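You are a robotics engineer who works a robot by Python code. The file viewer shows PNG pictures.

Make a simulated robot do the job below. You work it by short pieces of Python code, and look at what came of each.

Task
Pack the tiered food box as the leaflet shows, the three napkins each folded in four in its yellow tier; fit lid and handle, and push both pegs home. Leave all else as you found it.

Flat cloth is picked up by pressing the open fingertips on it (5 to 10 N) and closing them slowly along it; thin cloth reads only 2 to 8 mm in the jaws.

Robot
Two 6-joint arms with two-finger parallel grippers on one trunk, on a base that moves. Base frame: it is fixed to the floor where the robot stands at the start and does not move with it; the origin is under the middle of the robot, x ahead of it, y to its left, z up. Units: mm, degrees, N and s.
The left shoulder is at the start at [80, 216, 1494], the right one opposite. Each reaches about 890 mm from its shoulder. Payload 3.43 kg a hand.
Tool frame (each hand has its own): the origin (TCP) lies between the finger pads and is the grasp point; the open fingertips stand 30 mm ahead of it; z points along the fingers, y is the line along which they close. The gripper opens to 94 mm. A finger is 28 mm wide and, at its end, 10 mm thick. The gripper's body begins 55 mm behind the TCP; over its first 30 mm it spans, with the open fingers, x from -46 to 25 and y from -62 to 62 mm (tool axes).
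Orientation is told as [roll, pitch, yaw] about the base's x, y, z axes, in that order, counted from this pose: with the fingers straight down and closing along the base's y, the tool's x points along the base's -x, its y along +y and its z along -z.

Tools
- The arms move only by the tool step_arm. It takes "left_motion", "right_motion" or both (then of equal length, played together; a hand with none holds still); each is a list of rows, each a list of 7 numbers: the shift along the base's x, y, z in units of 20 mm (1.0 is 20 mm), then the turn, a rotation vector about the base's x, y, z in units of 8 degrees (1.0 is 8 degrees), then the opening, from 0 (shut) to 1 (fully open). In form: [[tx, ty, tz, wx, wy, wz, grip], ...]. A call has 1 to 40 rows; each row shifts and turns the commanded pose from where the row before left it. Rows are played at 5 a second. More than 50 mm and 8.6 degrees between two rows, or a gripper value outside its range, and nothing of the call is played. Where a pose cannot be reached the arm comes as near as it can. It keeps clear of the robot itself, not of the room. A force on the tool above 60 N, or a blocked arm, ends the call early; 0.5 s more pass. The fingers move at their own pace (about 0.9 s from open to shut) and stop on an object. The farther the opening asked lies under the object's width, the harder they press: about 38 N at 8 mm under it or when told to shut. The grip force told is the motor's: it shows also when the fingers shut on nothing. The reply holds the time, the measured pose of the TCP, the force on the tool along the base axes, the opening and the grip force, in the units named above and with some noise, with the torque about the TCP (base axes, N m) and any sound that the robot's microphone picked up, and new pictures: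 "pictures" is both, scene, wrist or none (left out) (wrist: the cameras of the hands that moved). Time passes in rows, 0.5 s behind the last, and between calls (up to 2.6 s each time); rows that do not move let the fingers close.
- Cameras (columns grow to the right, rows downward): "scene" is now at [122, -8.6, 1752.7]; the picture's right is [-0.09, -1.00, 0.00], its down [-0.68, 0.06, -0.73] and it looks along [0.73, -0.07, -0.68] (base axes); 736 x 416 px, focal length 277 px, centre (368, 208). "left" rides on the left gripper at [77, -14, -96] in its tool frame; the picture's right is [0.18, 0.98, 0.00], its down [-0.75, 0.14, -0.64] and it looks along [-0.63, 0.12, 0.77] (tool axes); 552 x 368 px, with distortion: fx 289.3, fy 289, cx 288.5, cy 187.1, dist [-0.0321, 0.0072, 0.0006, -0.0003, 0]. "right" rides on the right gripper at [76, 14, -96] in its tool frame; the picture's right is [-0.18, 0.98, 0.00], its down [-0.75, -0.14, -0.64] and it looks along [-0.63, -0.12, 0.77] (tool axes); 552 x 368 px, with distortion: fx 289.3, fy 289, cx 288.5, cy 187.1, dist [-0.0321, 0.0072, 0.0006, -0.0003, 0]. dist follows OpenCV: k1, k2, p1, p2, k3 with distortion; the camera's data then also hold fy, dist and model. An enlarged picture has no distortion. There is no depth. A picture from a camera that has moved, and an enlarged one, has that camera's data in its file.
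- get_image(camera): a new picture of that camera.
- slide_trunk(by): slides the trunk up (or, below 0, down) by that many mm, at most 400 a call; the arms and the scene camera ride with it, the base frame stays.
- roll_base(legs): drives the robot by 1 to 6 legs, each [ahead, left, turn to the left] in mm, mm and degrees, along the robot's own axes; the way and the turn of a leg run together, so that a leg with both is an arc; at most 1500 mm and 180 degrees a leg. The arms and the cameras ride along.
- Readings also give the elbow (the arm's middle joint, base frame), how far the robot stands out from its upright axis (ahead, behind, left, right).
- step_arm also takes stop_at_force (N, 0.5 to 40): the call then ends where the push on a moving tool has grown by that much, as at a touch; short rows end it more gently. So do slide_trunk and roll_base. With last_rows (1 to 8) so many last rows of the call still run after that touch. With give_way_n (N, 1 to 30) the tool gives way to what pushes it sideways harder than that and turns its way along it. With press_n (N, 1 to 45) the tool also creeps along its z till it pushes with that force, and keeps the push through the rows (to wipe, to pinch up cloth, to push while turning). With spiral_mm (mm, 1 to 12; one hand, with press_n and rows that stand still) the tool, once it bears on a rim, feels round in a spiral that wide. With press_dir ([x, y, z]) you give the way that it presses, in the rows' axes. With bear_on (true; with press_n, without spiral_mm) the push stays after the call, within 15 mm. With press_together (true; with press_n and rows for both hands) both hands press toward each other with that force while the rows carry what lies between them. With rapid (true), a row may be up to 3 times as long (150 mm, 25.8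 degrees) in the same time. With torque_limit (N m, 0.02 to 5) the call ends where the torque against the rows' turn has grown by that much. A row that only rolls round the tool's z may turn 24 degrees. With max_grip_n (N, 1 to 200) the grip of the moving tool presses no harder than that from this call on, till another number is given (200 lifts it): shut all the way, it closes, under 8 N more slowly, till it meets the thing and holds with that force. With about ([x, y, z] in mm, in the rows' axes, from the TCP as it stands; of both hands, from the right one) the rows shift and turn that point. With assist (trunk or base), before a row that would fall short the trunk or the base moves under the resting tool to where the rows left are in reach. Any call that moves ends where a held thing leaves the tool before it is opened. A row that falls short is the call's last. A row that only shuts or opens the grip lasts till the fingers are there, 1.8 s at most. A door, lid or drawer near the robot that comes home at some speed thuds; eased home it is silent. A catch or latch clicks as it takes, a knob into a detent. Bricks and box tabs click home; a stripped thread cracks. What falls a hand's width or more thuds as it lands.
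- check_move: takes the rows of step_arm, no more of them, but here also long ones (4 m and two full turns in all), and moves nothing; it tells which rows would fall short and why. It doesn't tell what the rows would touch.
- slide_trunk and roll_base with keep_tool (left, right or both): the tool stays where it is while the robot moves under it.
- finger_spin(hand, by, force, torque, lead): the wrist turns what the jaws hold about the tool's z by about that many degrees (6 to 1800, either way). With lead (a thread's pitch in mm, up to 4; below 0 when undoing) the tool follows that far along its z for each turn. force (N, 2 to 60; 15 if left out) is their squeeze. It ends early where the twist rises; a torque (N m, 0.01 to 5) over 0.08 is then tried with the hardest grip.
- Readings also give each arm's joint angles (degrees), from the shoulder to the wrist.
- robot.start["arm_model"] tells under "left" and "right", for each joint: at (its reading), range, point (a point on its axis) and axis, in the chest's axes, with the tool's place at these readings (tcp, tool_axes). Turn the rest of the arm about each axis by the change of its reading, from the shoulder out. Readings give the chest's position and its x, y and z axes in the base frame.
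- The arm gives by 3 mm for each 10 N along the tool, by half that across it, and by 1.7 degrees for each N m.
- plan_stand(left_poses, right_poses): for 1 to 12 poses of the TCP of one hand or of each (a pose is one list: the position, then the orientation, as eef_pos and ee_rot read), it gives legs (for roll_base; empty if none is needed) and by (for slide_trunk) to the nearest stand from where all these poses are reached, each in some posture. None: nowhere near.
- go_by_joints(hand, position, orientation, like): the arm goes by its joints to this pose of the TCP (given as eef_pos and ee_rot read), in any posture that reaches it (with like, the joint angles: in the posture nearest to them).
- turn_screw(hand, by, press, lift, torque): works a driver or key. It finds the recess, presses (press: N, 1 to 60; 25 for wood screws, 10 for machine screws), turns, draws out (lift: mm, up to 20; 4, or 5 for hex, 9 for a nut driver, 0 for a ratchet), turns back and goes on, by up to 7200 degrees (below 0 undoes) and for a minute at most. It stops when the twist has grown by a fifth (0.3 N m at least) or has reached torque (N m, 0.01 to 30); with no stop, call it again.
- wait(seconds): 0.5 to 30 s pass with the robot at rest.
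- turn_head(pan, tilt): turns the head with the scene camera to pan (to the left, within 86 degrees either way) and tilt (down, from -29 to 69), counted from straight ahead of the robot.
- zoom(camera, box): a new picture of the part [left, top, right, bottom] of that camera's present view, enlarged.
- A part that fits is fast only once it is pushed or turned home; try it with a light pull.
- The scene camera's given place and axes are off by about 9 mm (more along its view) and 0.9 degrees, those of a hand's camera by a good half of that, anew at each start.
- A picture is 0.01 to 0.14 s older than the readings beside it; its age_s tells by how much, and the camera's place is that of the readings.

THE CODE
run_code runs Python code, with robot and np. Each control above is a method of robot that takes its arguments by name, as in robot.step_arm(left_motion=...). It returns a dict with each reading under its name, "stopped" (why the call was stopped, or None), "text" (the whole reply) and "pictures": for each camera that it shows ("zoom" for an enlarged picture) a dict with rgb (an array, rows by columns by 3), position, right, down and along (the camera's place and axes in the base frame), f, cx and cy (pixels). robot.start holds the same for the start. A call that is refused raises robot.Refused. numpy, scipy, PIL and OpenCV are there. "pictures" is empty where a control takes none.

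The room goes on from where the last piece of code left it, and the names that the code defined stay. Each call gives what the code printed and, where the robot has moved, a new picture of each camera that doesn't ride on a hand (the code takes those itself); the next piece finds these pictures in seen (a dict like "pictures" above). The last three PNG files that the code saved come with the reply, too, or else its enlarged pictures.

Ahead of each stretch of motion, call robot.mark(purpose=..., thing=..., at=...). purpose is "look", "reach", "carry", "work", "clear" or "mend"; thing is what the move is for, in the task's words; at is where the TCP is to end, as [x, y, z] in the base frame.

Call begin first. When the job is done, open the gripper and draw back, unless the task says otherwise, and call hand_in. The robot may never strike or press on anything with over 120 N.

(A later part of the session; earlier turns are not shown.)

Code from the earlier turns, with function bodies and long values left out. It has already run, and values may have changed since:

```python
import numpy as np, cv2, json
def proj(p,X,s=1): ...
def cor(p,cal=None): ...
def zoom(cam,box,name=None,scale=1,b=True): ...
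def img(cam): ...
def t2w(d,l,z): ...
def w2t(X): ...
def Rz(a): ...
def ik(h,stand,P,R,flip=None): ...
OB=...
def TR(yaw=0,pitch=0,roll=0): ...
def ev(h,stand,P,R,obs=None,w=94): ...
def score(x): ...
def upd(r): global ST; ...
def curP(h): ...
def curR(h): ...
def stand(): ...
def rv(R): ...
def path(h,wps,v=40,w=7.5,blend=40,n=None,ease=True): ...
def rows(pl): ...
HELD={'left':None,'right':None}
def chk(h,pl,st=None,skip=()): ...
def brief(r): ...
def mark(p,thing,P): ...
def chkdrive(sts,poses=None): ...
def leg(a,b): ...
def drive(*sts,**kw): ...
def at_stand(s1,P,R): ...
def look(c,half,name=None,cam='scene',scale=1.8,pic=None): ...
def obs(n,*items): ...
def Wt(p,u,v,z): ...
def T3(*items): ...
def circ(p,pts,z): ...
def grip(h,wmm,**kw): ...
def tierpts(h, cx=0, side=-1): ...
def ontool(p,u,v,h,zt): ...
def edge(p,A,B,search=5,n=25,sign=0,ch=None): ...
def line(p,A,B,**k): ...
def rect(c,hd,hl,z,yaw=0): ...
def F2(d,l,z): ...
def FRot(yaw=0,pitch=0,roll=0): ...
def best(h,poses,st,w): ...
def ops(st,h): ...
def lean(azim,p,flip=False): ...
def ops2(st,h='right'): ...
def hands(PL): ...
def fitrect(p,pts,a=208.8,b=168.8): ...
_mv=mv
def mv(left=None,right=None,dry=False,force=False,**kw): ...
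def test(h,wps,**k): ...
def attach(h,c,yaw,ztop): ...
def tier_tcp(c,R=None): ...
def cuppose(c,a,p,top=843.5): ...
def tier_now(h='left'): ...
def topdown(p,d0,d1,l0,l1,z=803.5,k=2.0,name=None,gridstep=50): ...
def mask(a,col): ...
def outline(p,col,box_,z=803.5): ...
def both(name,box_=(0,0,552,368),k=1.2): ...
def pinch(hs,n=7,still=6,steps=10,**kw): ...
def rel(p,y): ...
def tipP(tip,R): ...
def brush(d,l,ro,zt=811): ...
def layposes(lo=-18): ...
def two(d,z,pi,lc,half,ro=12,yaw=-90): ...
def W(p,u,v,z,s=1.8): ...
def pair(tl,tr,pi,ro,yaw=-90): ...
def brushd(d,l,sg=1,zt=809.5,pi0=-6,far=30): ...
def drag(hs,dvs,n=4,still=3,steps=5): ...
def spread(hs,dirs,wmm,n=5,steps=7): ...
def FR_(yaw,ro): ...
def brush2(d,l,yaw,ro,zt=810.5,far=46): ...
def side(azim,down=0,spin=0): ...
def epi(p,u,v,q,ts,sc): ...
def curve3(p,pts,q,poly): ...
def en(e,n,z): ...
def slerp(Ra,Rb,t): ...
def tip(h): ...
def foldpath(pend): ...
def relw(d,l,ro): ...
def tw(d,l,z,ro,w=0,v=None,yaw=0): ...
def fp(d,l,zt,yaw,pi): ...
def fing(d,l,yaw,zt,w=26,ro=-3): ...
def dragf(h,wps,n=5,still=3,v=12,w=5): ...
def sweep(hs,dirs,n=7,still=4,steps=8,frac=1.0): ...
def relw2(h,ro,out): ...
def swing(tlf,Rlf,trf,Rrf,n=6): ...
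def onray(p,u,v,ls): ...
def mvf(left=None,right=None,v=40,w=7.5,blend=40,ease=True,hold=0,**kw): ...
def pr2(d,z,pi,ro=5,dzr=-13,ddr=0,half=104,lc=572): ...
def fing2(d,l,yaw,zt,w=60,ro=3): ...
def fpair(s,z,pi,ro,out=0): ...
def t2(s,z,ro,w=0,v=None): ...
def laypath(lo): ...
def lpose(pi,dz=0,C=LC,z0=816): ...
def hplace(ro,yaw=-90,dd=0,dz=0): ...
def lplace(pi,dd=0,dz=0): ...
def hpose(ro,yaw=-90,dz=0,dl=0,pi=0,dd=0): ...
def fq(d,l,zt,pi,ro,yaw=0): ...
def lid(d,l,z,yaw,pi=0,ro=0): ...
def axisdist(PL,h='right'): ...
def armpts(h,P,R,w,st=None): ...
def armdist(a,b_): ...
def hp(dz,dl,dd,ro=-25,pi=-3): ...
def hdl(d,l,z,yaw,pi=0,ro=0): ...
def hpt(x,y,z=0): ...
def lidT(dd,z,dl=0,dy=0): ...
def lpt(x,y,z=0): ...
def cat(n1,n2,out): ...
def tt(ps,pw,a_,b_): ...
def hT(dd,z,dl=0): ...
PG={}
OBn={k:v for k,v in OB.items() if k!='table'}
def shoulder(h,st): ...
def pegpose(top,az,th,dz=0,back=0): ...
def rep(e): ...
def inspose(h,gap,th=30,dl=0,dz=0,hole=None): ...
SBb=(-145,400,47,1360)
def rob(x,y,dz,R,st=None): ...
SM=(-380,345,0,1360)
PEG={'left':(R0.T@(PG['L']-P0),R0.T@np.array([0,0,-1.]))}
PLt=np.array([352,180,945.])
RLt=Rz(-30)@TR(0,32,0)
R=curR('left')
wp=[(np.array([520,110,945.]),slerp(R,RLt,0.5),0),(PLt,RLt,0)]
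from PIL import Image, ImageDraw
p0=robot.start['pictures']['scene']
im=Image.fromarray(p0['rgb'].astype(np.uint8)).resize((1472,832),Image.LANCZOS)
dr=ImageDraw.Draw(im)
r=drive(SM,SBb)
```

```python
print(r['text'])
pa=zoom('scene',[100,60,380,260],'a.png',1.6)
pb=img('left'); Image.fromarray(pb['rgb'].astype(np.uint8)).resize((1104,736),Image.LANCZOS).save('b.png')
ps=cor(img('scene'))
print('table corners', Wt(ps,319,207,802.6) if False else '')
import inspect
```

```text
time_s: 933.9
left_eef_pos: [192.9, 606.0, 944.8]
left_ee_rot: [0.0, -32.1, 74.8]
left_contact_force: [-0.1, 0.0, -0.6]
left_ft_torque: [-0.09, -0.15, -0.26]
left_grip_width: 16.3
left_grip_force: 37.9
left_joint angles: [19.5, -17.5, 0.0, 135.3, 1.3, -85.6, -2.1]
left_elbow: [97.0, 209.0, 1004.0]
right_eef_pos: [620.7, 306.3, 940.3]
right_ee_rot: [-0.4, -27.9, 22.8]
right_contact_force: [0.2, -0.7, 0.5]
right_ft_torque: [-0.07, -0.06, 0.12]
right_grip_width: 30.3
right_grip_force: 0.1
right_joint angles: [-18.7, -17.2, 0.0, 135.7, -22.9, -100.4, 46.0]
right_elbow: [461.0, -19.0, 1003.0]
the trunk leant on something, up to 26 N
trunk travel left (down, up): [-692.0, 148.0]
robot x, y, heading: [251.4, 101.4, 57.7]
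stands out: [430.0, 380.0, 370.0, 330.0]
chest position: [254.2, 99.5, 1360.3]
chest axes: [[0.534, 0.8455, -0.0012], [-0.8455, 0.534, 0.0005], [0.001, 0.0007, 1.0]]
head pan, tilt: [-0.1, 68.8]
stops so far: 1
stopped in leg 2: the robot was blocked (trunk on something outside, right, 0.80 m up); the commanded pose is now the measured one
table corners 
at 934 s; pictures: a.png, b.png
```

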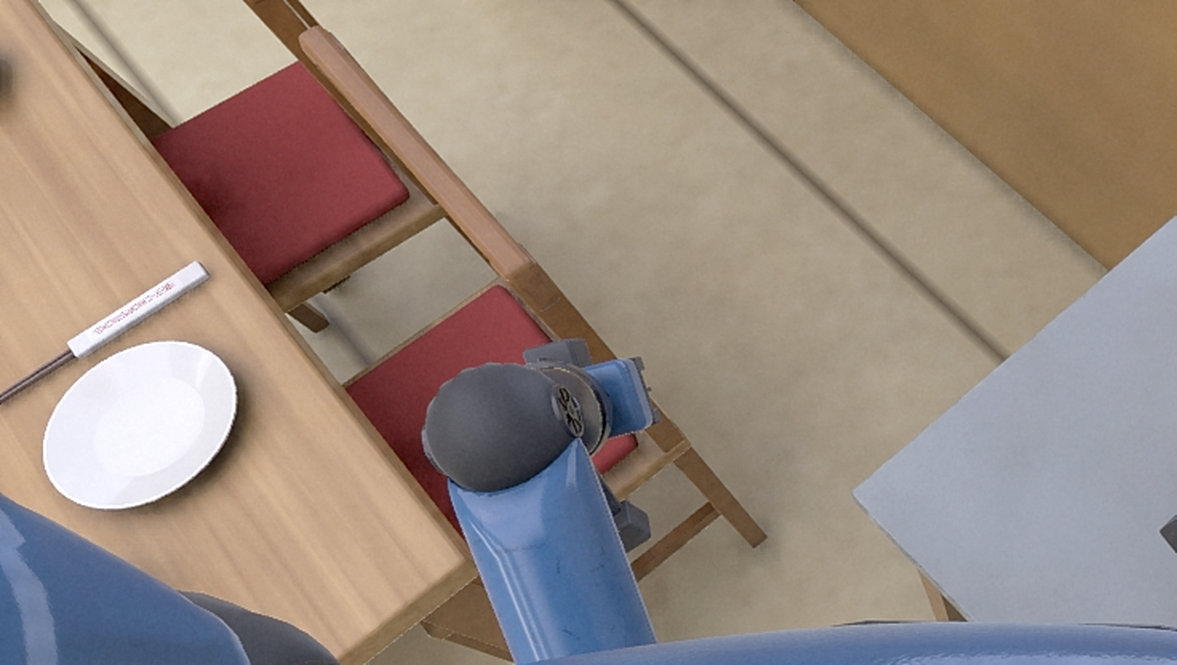

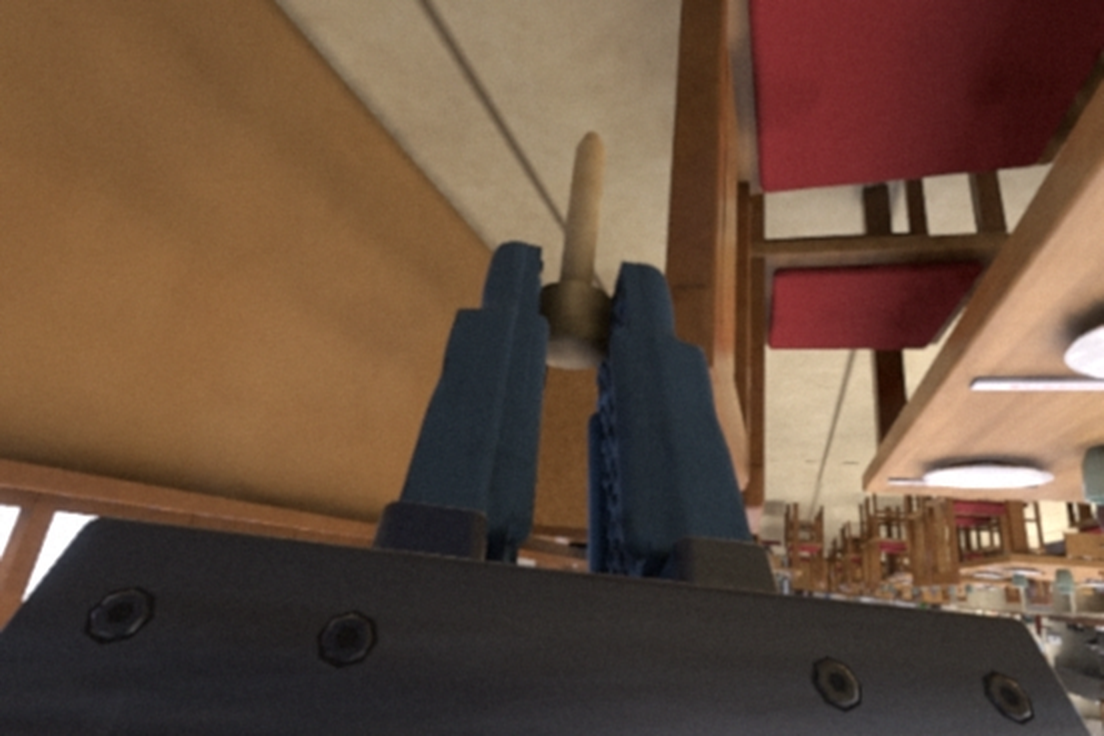

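```python
def Ws(p,u,v,z,s): return w2t(W(p,u,v,z,s))
print('chair foot',Ws(pa,758,545,0,1.6))
for z in (850,900,950): print(z,'rail near',Ws(pa,520,272,z,1.6),'far',Ws(pa,315,35,z,1.6))
print('table corner',Ws(pa,853,495,802.6,1.6))
print('dining corner',Ws(pa,470,562,750,1.6))
st=stand()
for az,th in((-30,30),(-25,30),(-35,30),(-40,30)):
  for b in (38,0):
    Pp,Rp=pegpose(PG['R'],az,th,back=b)
    print(az,b,Pp,ev('right',st,Pp,Rp,OBn,28))
pk=look((650,-60,850),90,'b.png')
```

```text
chair foot [ -94.2 1132.3    0. ]
850 rail near [ -89.4 1138.6  850. ] far [ -83.3 1536.2  850. ]
900 rail near [ -89.7 1092.7  900. ] far [ -84.  1463.5  900. ]
950 rail near [ -90.  1046.7  950. ] far [ -84.7 1390.7  950. ]
table corner [ -1.8 769.5 802.6]
dining corner [-301.8  989.5  750. ]
-30 38 [625.9 -49.5 913.2] {'q': [78.0, 37.0, 0.0, 59.0, 1.0, -66.0, -2.0], 'm': 29, 'c': 40, 'k': 'leaf', 'D': 629}
-30 0 [642.3 -59.  880.3] {'q': [78.0, 43.0, 0.0, 43.0, 1.0, -55.0, -3.0], 'm': 29, 'c': 48, 'k': 'leaf', 'D': 661}
-25 38 [624.7 -51.8 913.2] {'q': [79.0, 37.0, 0.0, 58.0, 5.0, -66.0, -9.0], 'm': 28, 'c': 36, 'k': 'leaf', 'D': 630}
-25 0 [641.9 -59.9 880.3] {'q': [79.0, 43.0, 0.0, 42.0, 5.0, -56.0, -10.0], 'm': 28, 'c': 45, 'k': 'leaf', 'D': 661}
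-35 38 [627.3 -47.3 913.2] {'q': [76.0, 37.0, 0.0, 59.0, -2.0, -66.0, 4.0], 'm': 31, 'c': 45, 'k': 'leaf', 'D': 629}
-35 0 [642.8 -58.2 880.3] {'q': [77.0, 43.0, 0.0, 43.0, -2.0, -56.0, 5.0], 'm': 30, 'c': 51, 'k': 'leaf', 'D': 661}
-40 38 [628.9 -45.2 913.2] {'q': [75.0, 38.0, 0.0, 58.0, -6.0, -66.0, 11.0], 'm': 32, 'c': 49, 'k': 'leaf', 'D': 630}
-40 0 [643.4 -57.4 880.3] {'q': [76.0, 43.0, 0.0, 42.0, -6.0, -56.0, 12.0], 'm': 31, 'c': 55, 'k': 'leaf', 'D': 662}
at 934 s; pictures: b.png
```

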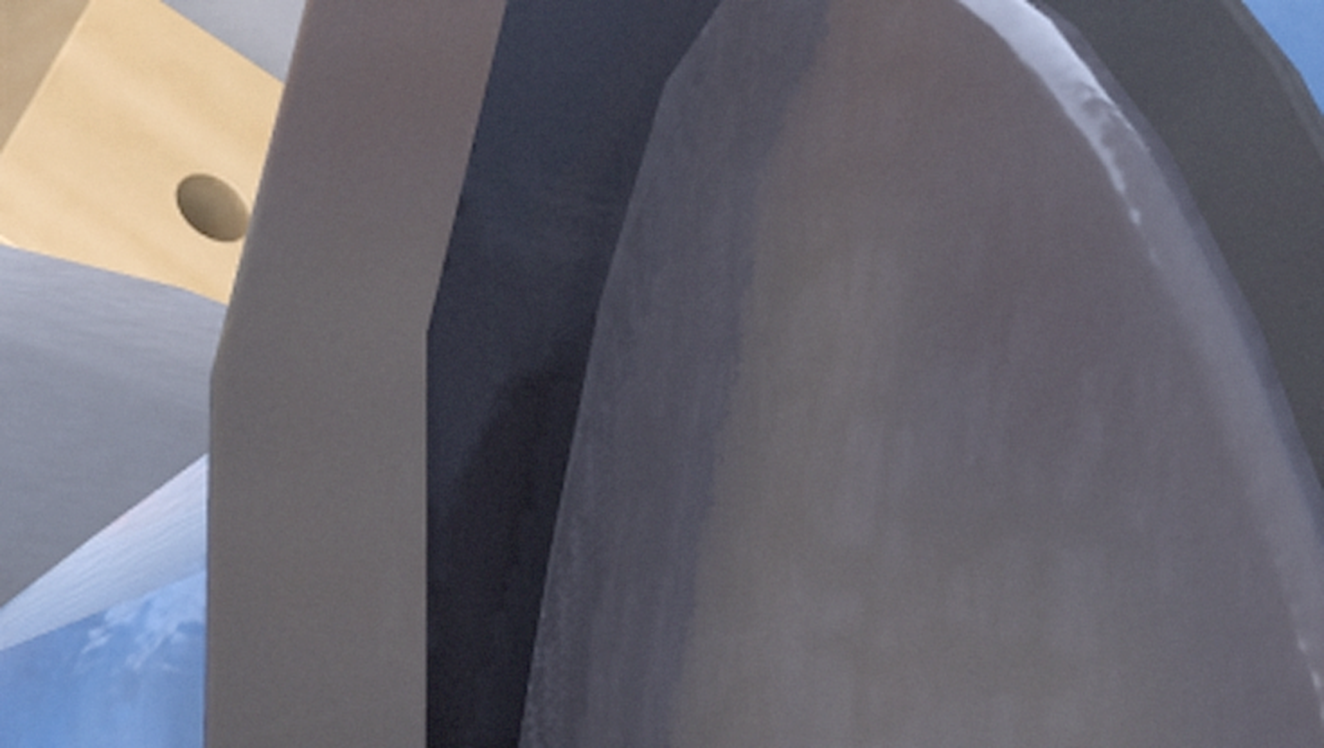

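```python
r=upd(robot.wait(seconds=0.5)); brief(r)
print([l for l in r['text'].split('\n') if 'chest' in l or 'lean' in l or 'robot x' in l])
Pa,Ra=pegpose(PG['R'],-35,30,back=38)
P0=curP('right'); R0=curR('right')
wpR=[(np.array([480,230,945.]),slerp(R0,Ra,0.55),28),(Pa,Ra,28)]
mv(right=wpR,dry=True)
for s in [(-160,399,45.4,1360),(-165,399,45.4,1360),(-170,405,45.4,1360)]:
    print(s,[ev('right',s,*pegpose(PG['R'],-35,30,back=b),OBn,28) for b in (38,0)])
```

```text
t934 
 l P[-105.8  907.8  944.4] rot[  0.  -32.1  62.5] F[ 0.5 -0.6  0.9] T[-0.13, -0.05, -0.23] w16.3 g38
 r P[248.4 523.9 940.2] rot[ -0.4 -27.9  10.5] F[-0.4 -1.2  0.3] T[-0.02, -0.19, 0.2] w30.3 g0
 stand [-153.6  400.1   45.4 1360.3] ['stops so far: 1']
['robot x, y, heading: [251.0, 101.3, 57.7]', 'chest position: [253.8, 100.5, 1360.3]', 'chest axes: [[0.5339, 0.8456, -0.002], [-0.8456, 0.5339, 0.0], [0.001, 0.0017, 1.0]]']
right rows 19 clear (42, 'leaf', 18) margin 9 D 630 qend [77.0, 37.0, 0.0, 59.0, -2.0, -66.0, 4.0]
every row is in reach
(-160, 399, 45.4, 1360) [{'q': [76.0, 38.0, 0.0, 57.0, -2.0, -65.0, 5.0], 'm': 31, 'c': 44, 'k': 'leaf', 'D': 634}, {'q': [76.0, 45.0, 0.0, 39.0, -3.0, -54.0, 5.0], 'm': 31, 'c': 53, 'k': 'leaf', 'D': 666}]
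(-165, 399, 45.4, 1360) [{'q': [76.0, 39.0, 0.0, 55.0, -3.0, -64.0, 5.0], 'm': 31, 'c': 44, 'k': 'leaf', 'D': 638}, {'q': [76.0, 46.0, 0.0, 36.0, -3.0, -53.0, 6.0], 'm': 31, 'c': 56, 'k': 'leaf', 'D': 669}]
(-170, 405, 45.4, 1360) [{'q': [76.0, 41.0, 0.0, 52.0, -2.0, -63.0, 5.0], 'm': 31, 'c': 49, 'k': 'leaf', 'D': 645}, {'q': [76.0, 49.0, 0.0, 30.0, -3.0, -50.0, 5.0], 'm': 28, 'c': 66, 'k': 'leaf', 'D': 676}]
at 934 s; pictures: scene
```

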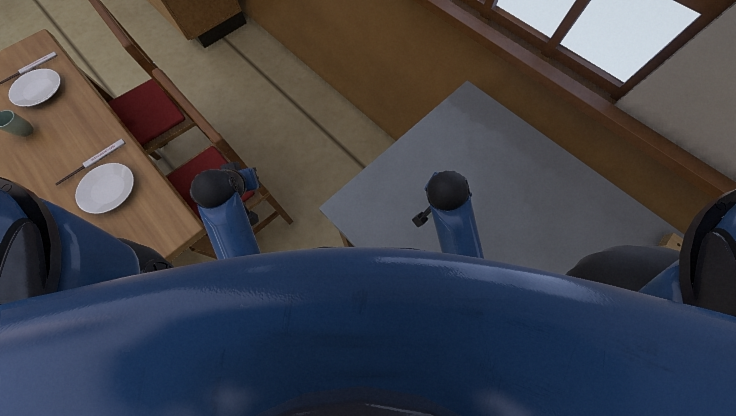

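```python
mark('mend','clear of the table edge',curP('right')+[-12,0,0])
r=drive((-166,401,45.4,1360))
print(stand(),[l for l in r['text'].split('\n') if 'chest' in l or 'lean' in l])
for b in (38,0): print(ev('right',stand(),*pegpose(PG['R'],-35,30,back=b),OBn,28))
mv(right=wpR,dry=True)
```

```text
t936 
 l P[-119.9  907.5  945.1] rot[ -0.1 -32.2  62.5] F[-0.2 -1.3  0.6] T[-0.06, -0.12, -0.09] w16.3 g38
 r P[234.4 523.7 941.2] rot[ -0.4 -28.   10.5] F[ 1.1 -1.  -0.6] T[0.06, 0.01, 0.17] w30.3 g0
 stand [-168.5  399.5   45.5 1360.3] ['stops so far: 1']
(np.float64(-168.54298482087316), np.float64(399.4563388804479), np.float64(45.45802592064376), np.float64(1360.3)) ['chest position: [239.3, 96.7, 1360.3]', 'chest axes: [[0.5337, 0.8457, 0.0005], [-0.8457, 0.5337, -0.001], [-0.0011, 0.0001, 1.0]]']
{'q': [76.0, 40.0, 0.0, 53.0, -3.0, -64.0, 5.0], 'm': 31, 'c': 45, 'k': 'leaf', 'D': 641}
{'q': [76.0, 48.0, 0.0, 34.0, -3.0, -51.0, 6.0], 'm': 31, 'c': 59, 'k': 'leaf', 'D': 673}
right rows 19 clear (40, 'leaf', 18) margin 9 D 641 qend [76.0, 40.0, 0.0, 53.0, -3.0, -64.0, 5.0]
every row is in reach
at 936 s; pictures: scene
```

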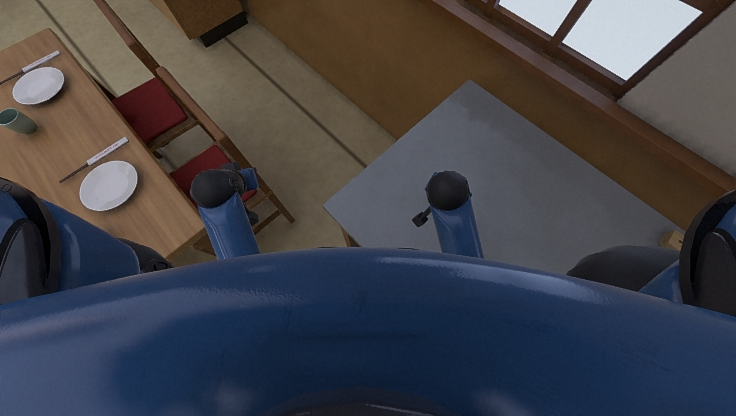

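```python
Pg,Rg=pegpose(PG['R'],-35,30)
mv(right=wpR+[(Pg,Rg,28)],dry=True)
mark('reach','second peg',Pg)
r=mv(right=wpR,v=170)
pw=zoom('right',[150,60,450,260],'a.png',2.0)
ps=look((650,-60,850),90,'b.png')
print([l for l in r['text'].split('\n') if 'elbow' in l or 'lean' in l])
```

```text
right rows 20 clear (41, 'leaf', 18) margin 9 D 673 qend [76.0, 48.0, 0.0, 34.0, -3.0, -51.0, 6.0]
every row is in reach
right rows 8 clear (41, 'leaf', 7) margin 10 D 641 qend [76.0, 40.0, 0.0, 53.0, -3.0, -64.0, 5.0]
Traceback (most recent call last):
  File "code416", line 4, in <module>
    r=mv(right=wpR,v=170)
  File "code52", line 21, in mv
    return _mv(left,right,dry,**kw)
  File "code19", line 77, in mv
    r=upd(robot.step_arm(**a,**kw))
          ~~~~~~~~~~~~~~^^^^^^^^^^
Refused: row 2 steps farther than a row can; nothing moved
at 936 s; pictures: scene
```

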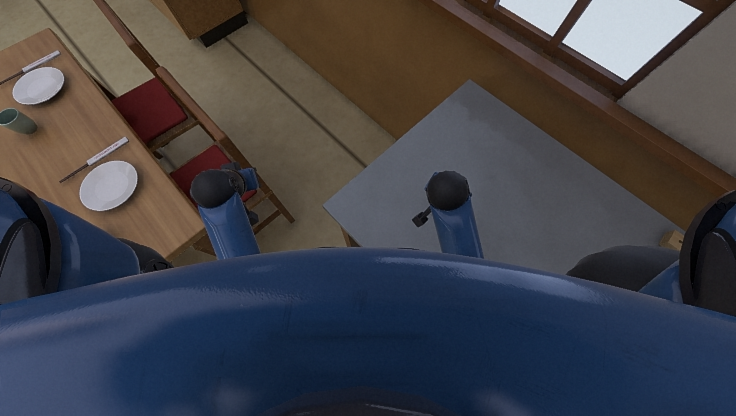

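```python
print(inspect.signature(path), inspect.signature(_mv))
r=mv(right=[wpR[0]+(40,),wpR[1]+(30,)])
pw=zoom('right',[150,60,450,260],'a.png',2.4)
ps=look((650,-60,850),90,'b.png')
print([l for l in r['text'].split('\n') if 'elbow' in l or 'lean' in l])
```

```text
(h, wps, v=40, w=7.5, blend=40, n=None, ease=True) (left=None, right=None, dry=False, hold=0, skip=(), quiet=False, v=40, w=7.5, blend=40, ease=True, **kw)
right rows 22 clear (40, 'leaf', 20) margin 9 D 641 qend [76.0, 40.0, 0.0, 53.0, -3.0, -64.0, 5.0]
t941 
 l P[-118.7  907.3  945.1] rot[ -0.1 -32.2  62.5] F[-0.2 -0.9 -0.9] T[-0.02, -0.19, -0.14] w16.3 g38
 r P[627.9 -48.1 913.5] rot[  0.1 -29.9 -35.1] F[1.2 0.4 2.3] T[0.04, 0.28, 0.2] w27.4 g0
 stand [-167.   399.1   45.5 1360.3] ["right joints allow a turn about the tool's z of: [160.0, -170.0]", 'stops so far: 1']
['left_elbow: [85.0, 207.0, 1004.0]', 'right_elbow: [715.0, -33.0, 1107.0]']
at 941 s; pictures: scene, a.png, b.png
```

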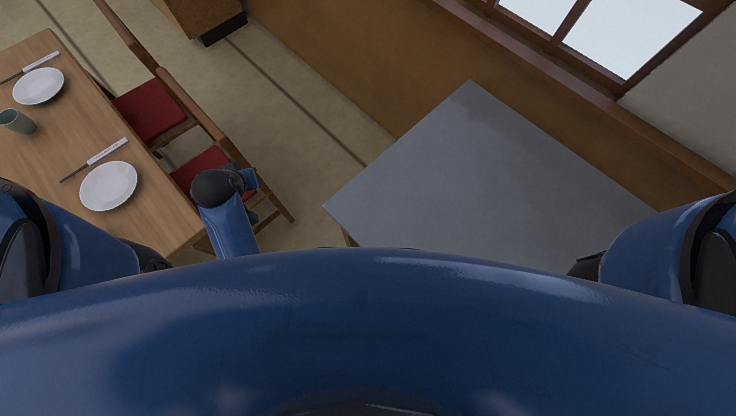

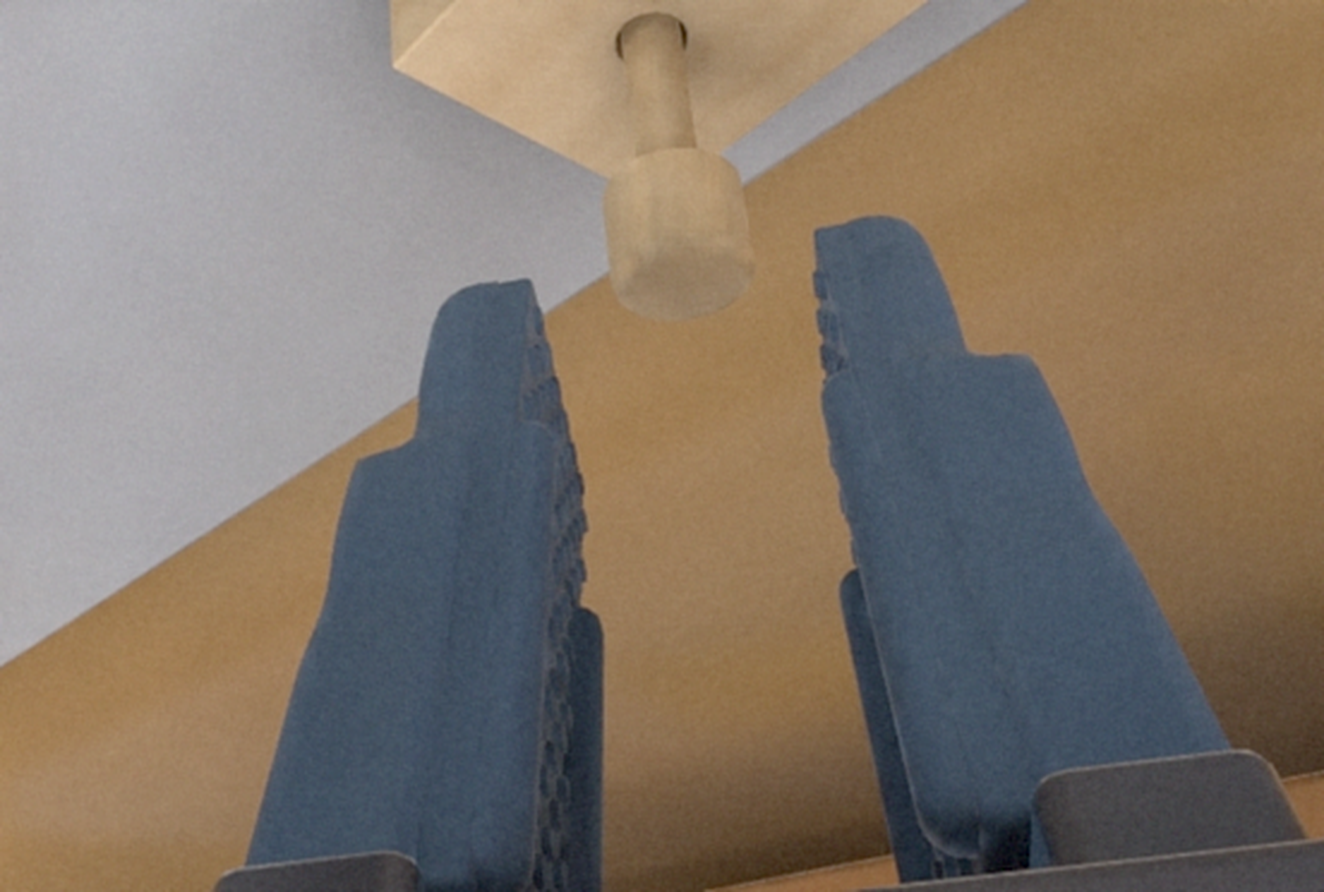

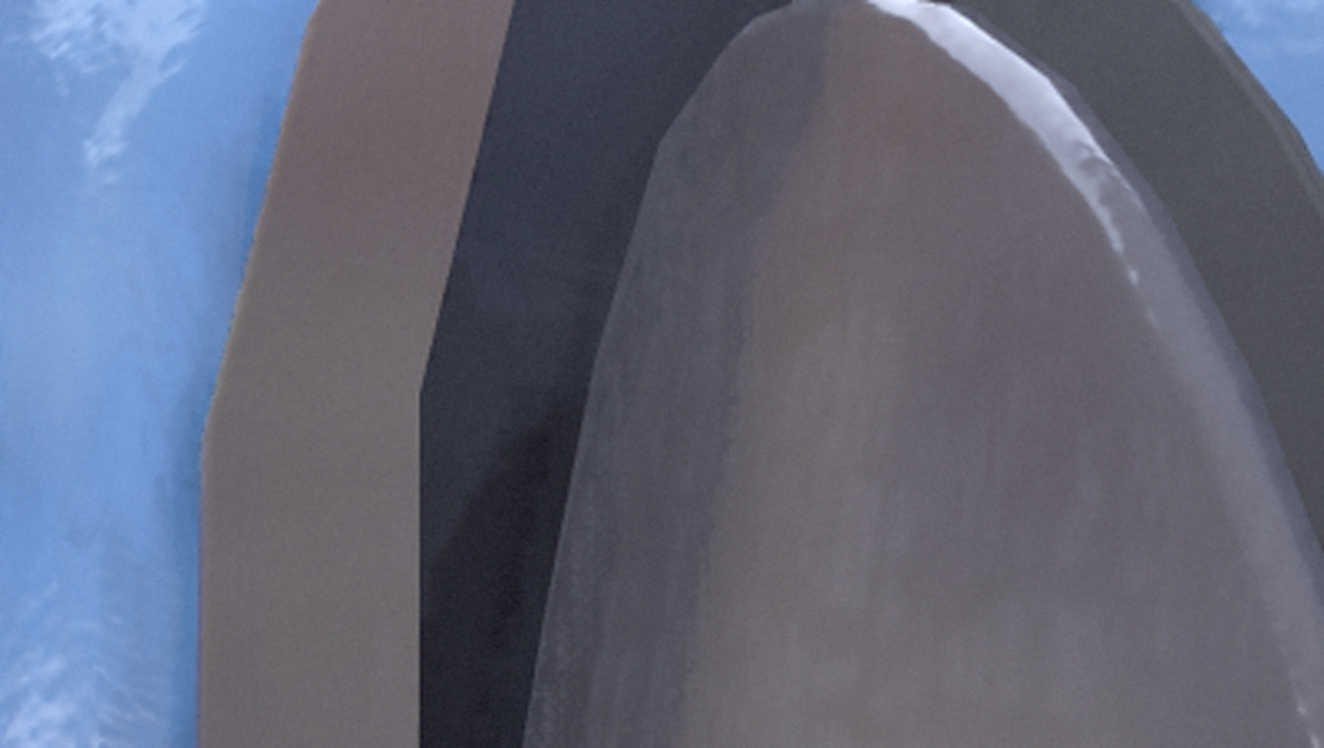

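```python
top=Wt(pw,684,277,868.2); hole=Wt(pw,651,42,830.8)
print(top,hole,PG['R'])
P=curP('right');R=curR('right')
print('in tool',R.T@(top-P),R.T@(hole-P))
def ovl(p,pts,name,s=2.4,src=None):
    im=Image.open(src or name).convert('RGB'); dr=ImageDraw.Draw(im)
    for X in pts:
        uv=proj(p,t2w(*X))[0]*s; dr.ellipse([uv[0]-2,uv[1]-2,uv[0]+2,uv[1]+2],fill='red')
    im.save(name)
circ=lambda c,r,n=24:[np.array(c)+[r*np.cos(a),r*np.sin(a),0] for a in np.linspace(0,2*np.pi,n,endpoint=False)]
ovl(pw,circ(top,8.9)+circ(top-[0,0,14],8.9)+circ(hole,4.7),'a.png')
```

```text
[650.8 -63.5 868.2] [651.  -63.9 830.8] [651.9 -64.5 868.2]
in tool [-1.3  0.5 53. ] [16.9  0.2 85.7]
at 941 s; pictures: a.png
```

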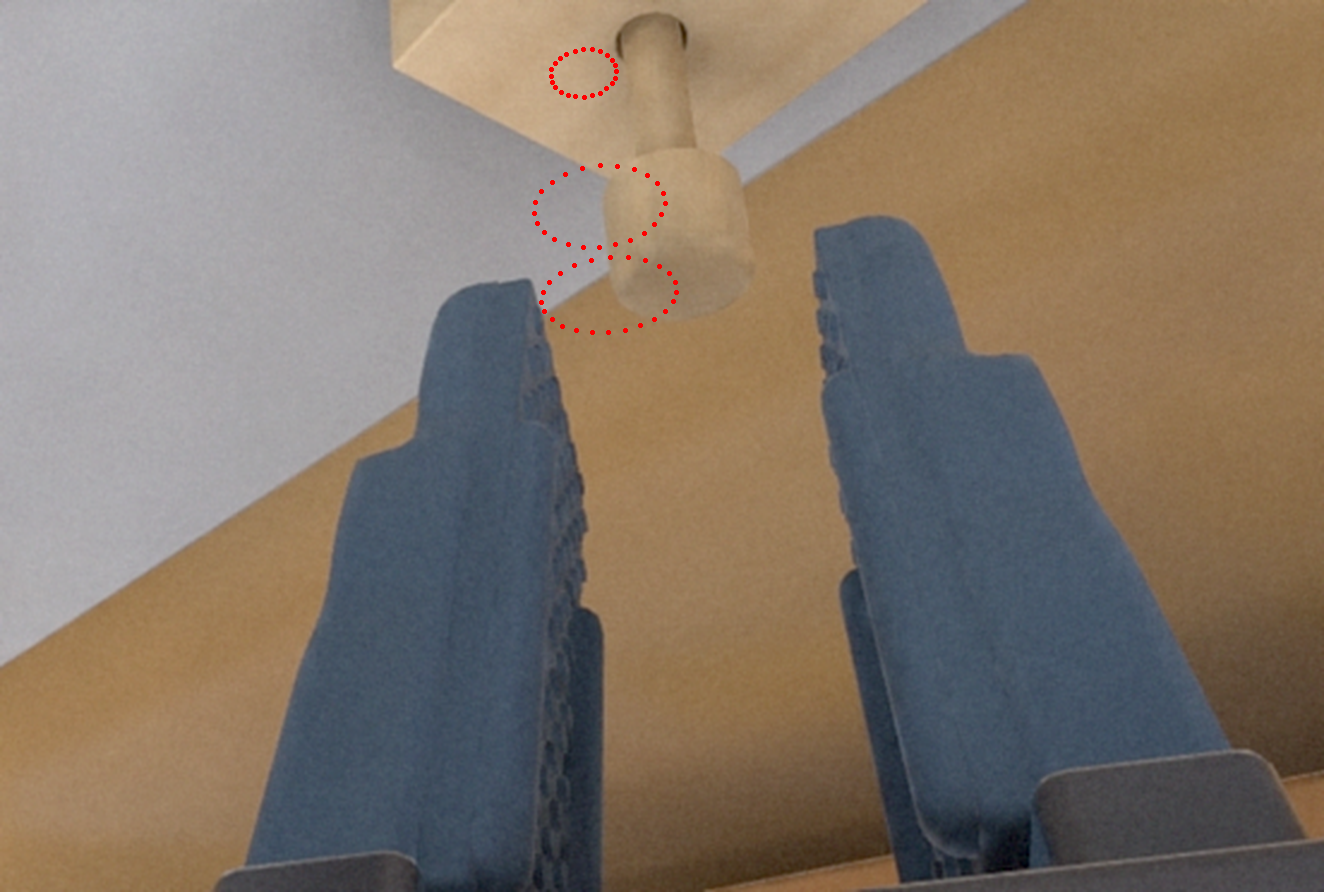

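```python
PG['R']=np.array([650.9,-63.7,868.2])
Pg,Rg=pegpose(PG['R'],-35,30)
r=mv(right=[(Pg,Rg,28,12)],stop_at_force=10)
pw2=zoom('right',[150,60,450,260],'a.png',2.4)
```

```text
right rows 5 clear (45, 'leaf', 0) margin 31 D 670 qend [76.0, 46.0, 0.0, 36.0, -3.0, -52.0, 6.0]
t943 
 l P[-118.6  907.3  945.2] rot[ -0.1 -32.2  62.5] F[-0.3 -1.  -0.8] T[-0.02, -0.2, -0.14] w16.3 g38
 r P[642.5 -57.3 880.4] rot[  0.1 -29.9 -35.1] F[-1.2  1.3 -0.1] T[-0.14, -0.19, 0.18] w27.4 g0
 stand [-166.8  399.    45.5 1360.3] ["right joints allow a turn about the tool's z of: [160.0, -170.0]", 'stops so far: 1']
at 943 s; pictures: scene, a.png
```

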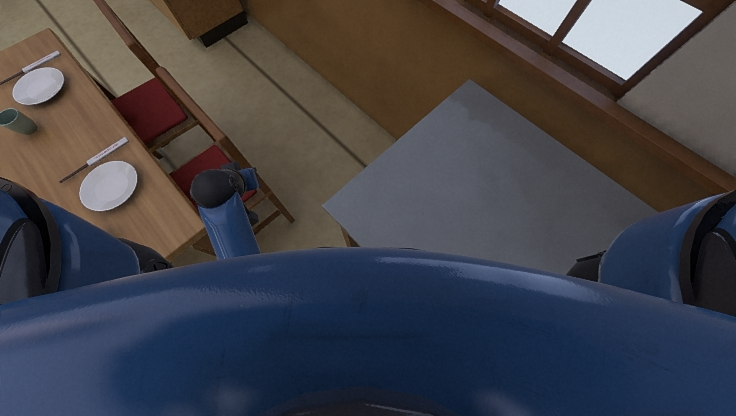

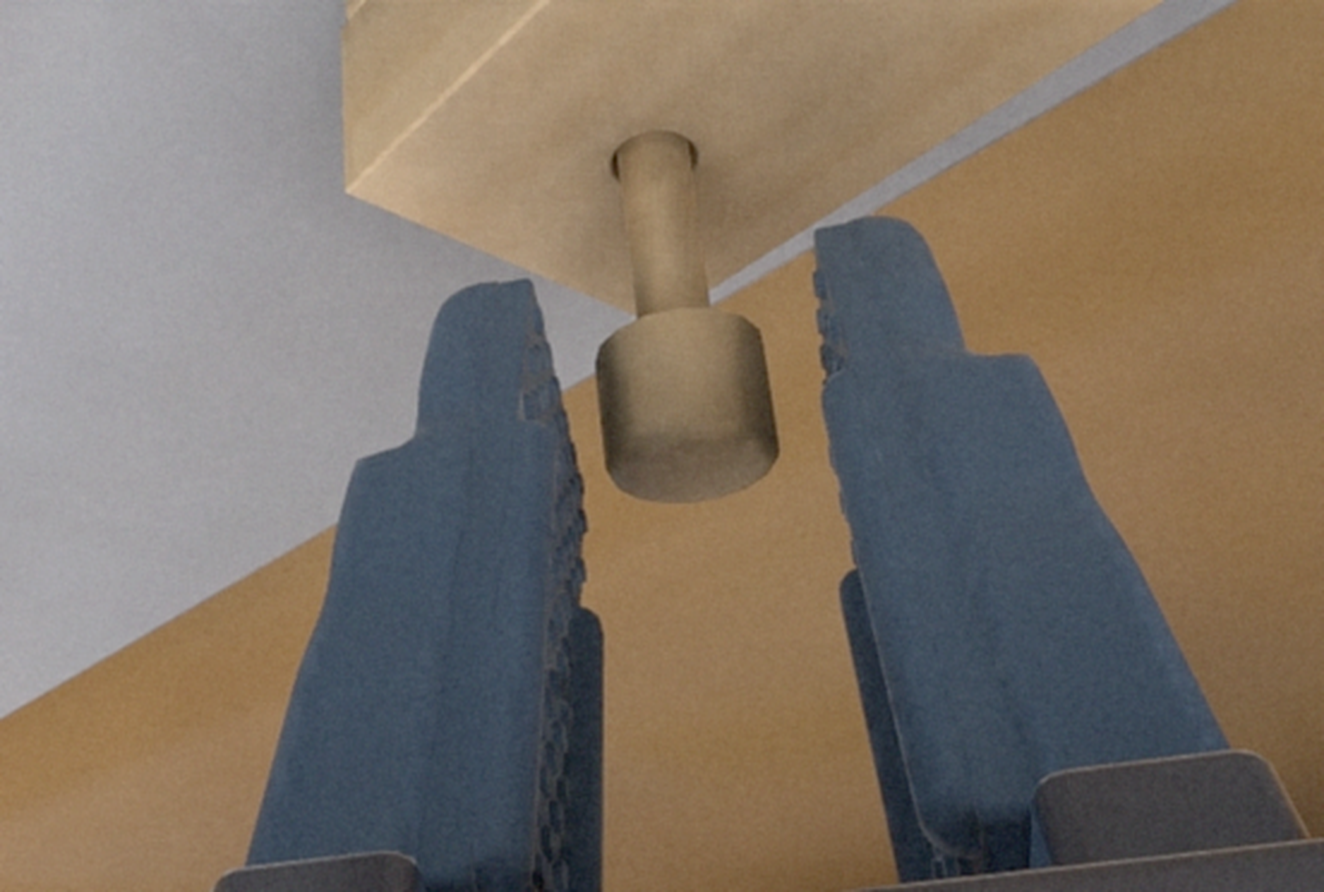

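```python
r=grip('right',0)
pw3=zoom('right',[150,60,450,260],'a.png',2.4)
P=curP('right');R=curR('right')
top=Wt(pw2,692,463,868.2); hole=Wt(pw2,655,162,830.8)
print(top,hole,'tool',R.T@(top-P))
print('tri', T3((pw,684,277),(pw2,692,463)), T3((pw,651,42),(pw2,655,162)))
```

```text
t944 
 l P[-118.7  907.2  945.2] rot[ -0.1 -32.2  62.5] F[-0.3 -0.9 -0.7] T[-0.04, -0.19, -0.14] w16.3 g38
 r P[642.6 -57.3 880.1] rot[  0.1 -29.9 -35.1] F[-1.3  1.2  0. ] T[-0.14, -0.23, 0.18] w16.3 g38
 stand [-166.9  399.    45.5 1360.3] ["right joints allow a turn about the tool's z of: [160.0, -170.0]", 'stops so far: 1']
[650.5 -63.9 868.2] [650.7 -63.8 830.8] tool [-2.9 -0.8 15.4]
tri (array([650.4, -63.5, 868.4]), [0.2, 0.2]) (array([652.4, -65. , 829.2]), [0.0, 0.0])
at 944 s; pictures: scene, a.png
```

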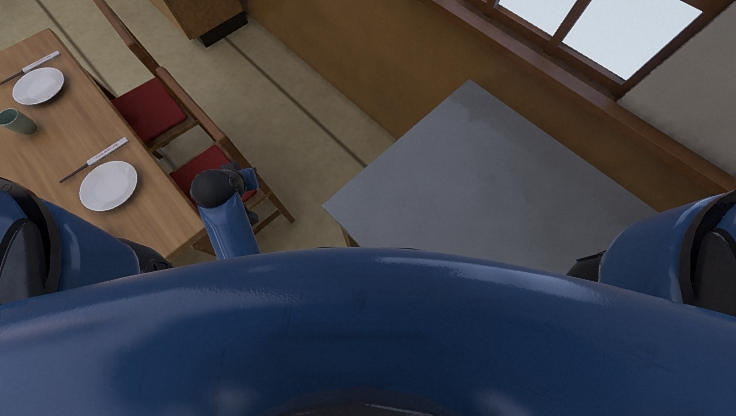

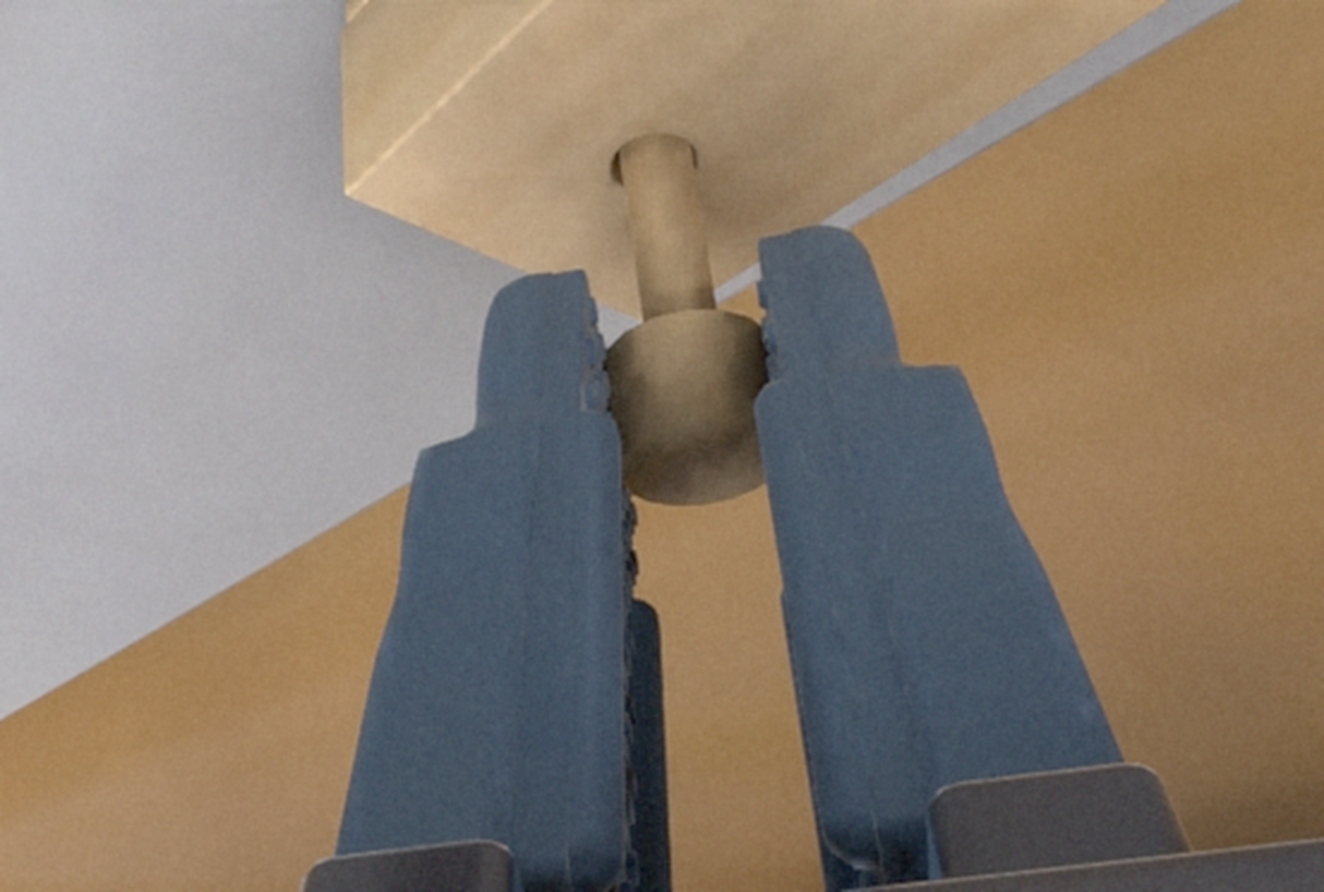

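```python
P=curP('right');R=curR('right')
PEG['right']=(np.array([-2.9,0,15.5]),R.T@np.array([0,0,-1.]))
print(PEG)
PRt,RRt=rob(370,-200,-415,Rz(-35)@TR(0,28,0))
print(PRt)
mark('carry','second peg',PRt)
r=mv(right=[(P+[0,0,42],R,0,15)],stop_at_force=12)
pw4=zoom('right',[150,60,450,260],'a.png',2.4)
HELD['right']=np.array([PEG['right'][0]+np.array(PEG['right'][1])*t for t in np.linspace(0,62,8)])
wpB=[(np.array([470,230,945.]),slerp(R,RRt,0.45),0,36),(PRt,RRt,0)]
mv(right=wpB,dry=True)
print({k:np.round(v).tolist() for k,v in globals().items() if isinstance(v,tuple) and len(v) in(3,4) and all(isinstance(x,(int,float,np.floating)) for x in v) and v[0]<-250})
print(w2t([0,0,0]))
```

```text
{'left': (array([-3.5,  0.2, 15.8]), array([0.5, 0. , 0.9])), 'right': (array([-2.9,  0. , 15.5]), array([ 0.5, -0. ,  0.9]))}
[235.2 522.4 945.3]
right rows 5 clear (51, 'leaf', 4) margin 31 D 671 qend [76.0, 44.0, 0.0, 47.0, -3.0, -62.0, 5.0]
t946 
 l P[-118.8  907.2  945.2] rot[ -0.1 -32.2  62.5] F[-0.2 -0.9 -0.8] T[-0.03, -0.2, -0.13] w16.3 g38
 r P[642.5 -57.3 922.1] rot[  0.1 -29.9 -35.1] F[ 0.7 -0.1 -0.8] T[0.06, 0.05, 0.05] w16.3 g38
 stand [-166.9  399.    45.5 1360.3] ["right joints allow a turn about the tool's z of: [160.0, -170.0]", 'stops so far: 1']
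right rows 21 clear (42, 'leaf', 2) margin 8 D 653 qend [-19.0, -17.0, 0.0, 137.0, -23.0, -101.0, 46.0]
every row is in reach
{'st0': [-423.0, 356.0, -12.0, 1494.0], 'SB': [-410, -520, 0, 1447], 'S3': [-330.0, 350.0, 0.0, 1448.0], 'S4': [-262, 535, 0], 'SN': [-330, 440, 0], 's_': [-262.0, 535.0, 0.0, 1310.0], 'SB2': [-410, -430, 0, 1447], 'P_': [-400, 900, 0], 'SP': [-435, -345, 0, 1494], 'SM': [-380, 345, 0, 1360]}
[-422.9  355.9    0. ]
at 946 s; pictures: scene, a.png
```

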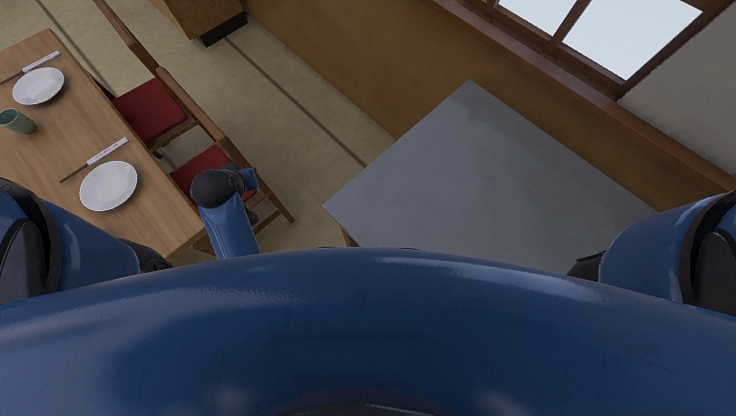

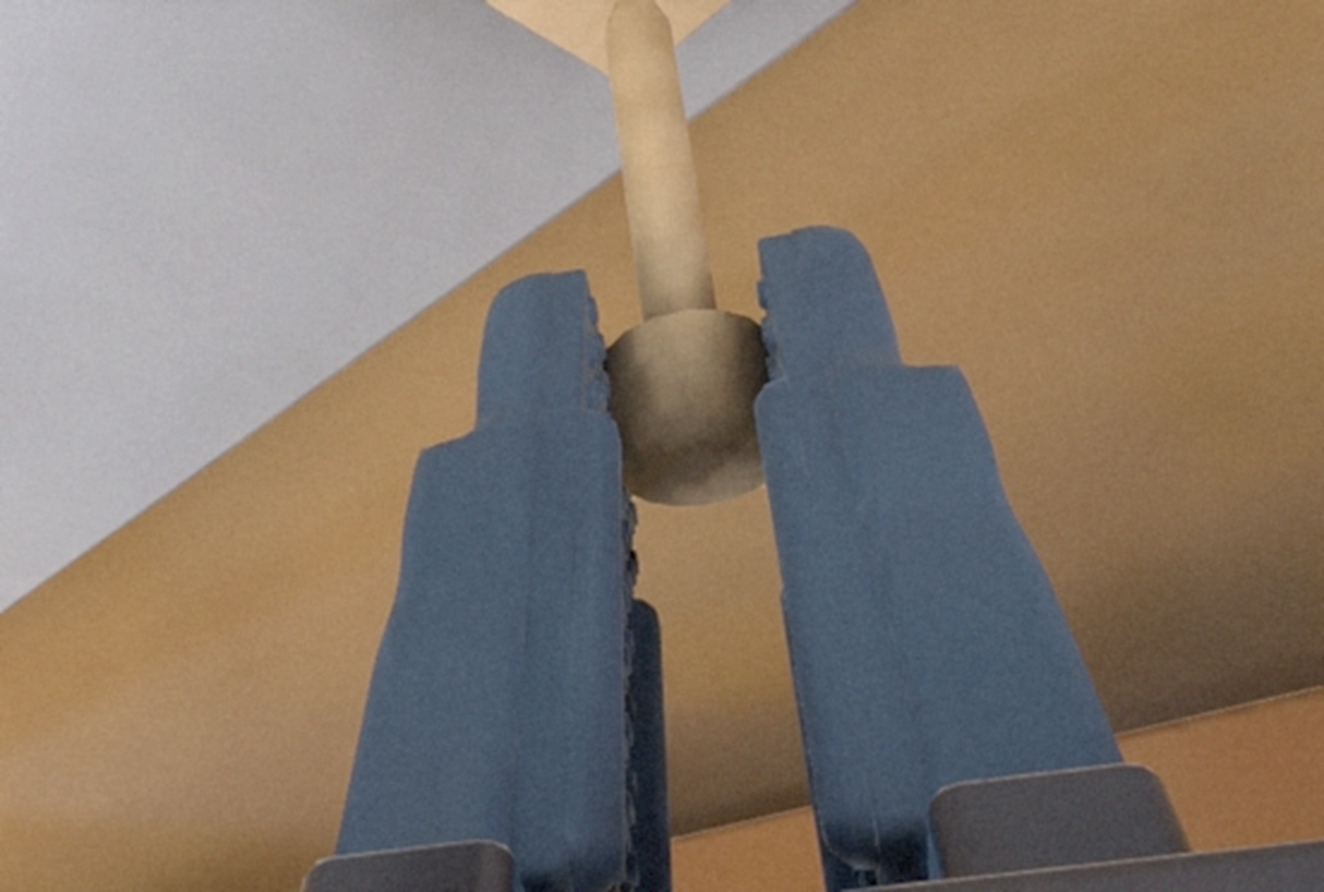

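```python
r=mv(right=wpB)
OBi={k:v for k,v in OB.items() if k not in('tenL','tenR','handle','postL','postR')}
for d in (-420,-440,-460,-480):
  for l in (-518,):
    s=(d,l,0,1360)
    for h in('left','right'):
        out=[]
        for gap in (110,54,19):
            P,R=inspose(h,gap)
            so=[x for x in ik(h,s,P,R) if x[1]>0]
            out.append([(np.round(q).astype(int).tolist(),round(m)) for q,m,g in so])
        print(s,h); [print('    ',o) for o in out]
```

```text
right rows 21 clear (42, 'leaf', 2) margin 8 D 653 qend [-19.0, -17.0, 0.0, 137.0, -23.0, -101.0, 46.0]
t950 
 l P[-118.7  907.5  945.1] rot[ -0.1 -32.2  62.5] F[-0.2 -0.9 -0.7] T[-0.04, -0.2, -0.14] w16.3 g38
 r P[235.1 522.1 944.8] rot[ -0.1 -27.8  10.5] F[ 1.  -1.8  1.3] T[0.23, 0.08, 0.35] w16.3 g38
 stand [-166.9  399.3   45.5 1360.3] ["right joints allow a turn about the tool's z of: [120.0, -210.0]", 'stops so far: 1']
(-420, -518, 0, 1360) left
     [([4, -21, 0, 135, 59, -40, -142], 12), ([4, -21, 0, 135, -121, 40, 38], 12)]
     [([3, -12, 0, 127, 56, -41, -138], 20), ([3, -12, 0, 127, -124, 41, 42], 20)]
     [([3, -6, 0, 122, 55, -41, -138], 25), ([3, -6, 0, 122, -125, 41, 42], 25)]
(-420, -518, 0, 1360) right
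     [([5, -20, 0, 134, 60, -42, -143], 13), ([5, -20, 0, 134, -120, 42, 37], 13)]
     [([4, -11, 0, 127, 58, -42, -139], 20), ([4, -11, 0, 127, -122, 42, 41], 20)]
     [([3, -5, 0, 121, 57, -42, -139], 26), ([3, -5, 0, 121, -123, 42, 41], 26)]
(-440, -518, 0, 1360) left
     [([4, -18, 0, 132, 58, -40, -140], 15), ([4, -18, 0, 132, -122, 40, 40], 15)]
     [([3, -8, 0, 124, 56, -41, -138], 23), ([3, -8, 0, 124, -124, 41, 42], 23)]
     [([3, -3, 0, 119, 55, -41, -138], 28), ([3, -3, 0, 119, -125, 41, 42], 28)]
(-440, -518, 0, 1360) right
     [([5, -17, 0, 132, 59, -42, -141], 15), ([5, -17, 0, 132, -121, 42, 39], 15)]
     [([4, -8, 0, 124, 57, -42, -139], 23), ([4, -8, 0, 124, -123, 42, 41], 23)]
     [([3, -2, 0, 118, 57, -42, -139], 29), ([3, -2, 0, 118, -123, 42, 41], 29)]
(-460, -518, 0, 1360) left
     [([3, -14, 0, 130, 57, -41, -139], 17), ([3, -14, 0, 130, -123, 41, 41], 17)]
     [([3, -5, 0, 121, 55, -41, -138], 26), ([3, -5, 0, 121, -125, 41, 42], 26)]
     [([3, 0, 0, 116, 55, -40, -138], 31), ([3, 0, 0, 116, -125, 40, 42], 31)]
(-460, -518, 0, 1360) right
     [([4, -14, 0, 129, 58, -42, -140], 18), ([4, -14, 0, 129, -122, 42, 40], 18)]
     [([3, -5, 0, 121, 57, -42, -139], 26), ([3, -5, 0, 121, -123, 42, 41], 26)]
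     [([3, 1, 0, 115, 57, -41, -139], 32), ([3, 1, 0, 115, -123, 41, 41], 32)]
(-480, -518, 0, 1360) left
     [([3, -11, 0, 127, 56, -41, -138], 20), ([3, -11, 0, 127, -124, 41, 42], 20)]
     [([3, -2, 0, 118, 55, -40, -138], 29), ([3, -2, 0, 118, -125, 40, 42], 29)]
     [([2, 3, 0, 112, 56, -40, -138], 34), ([2, 3, 0, 112, -124, 40, 42], 35)]
(-480, -518, 0, 1360) right
     [([4, -10, 0, 126, 58, -42, -139], 21), ([4, -10, 0, 126, -122, 42, 41], 21)]
     [([3, -2, 0, 117, 57, -41, -139], 30), ([3, -2, 0, 117, -123, 41, 41], 30)]
     [([3, 4, 0, 111, 57, -41, -140], 32), ([3, 4, 0, 111, -123, 41, 40], 36)]
at 950 s; pictures: scene
```

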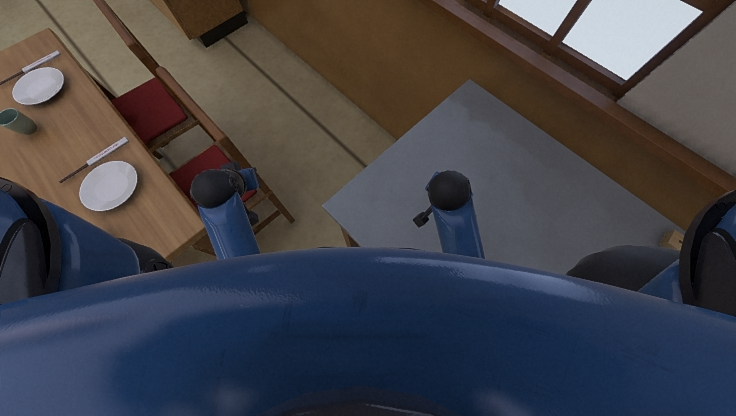

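```python
SI=(-440,-518,0,1360); SM2=(-400,330,0,1360)
chkdrive([SM2,SI])
print(leg(stand(),SM2),leg(SM2,SI))
```

```text
left drive clear (69, 'held-table', 1, np.float64(0.36)) ends [ -44.  -195.9  944.8] [ -0.1 -32.2  17.1]
right drive clear (68, 'held-table', 0, np.float64(0.93)) ends [ -70.5 -718.4  944.5] [ -0.1 -27.8 -34.9]
[-248.20225060924037, 26.801039100864475, -45.45012264345239] [-40.0, -848.0, 0.0]
at 950 s; pictures: none, as the robot has not moved
```

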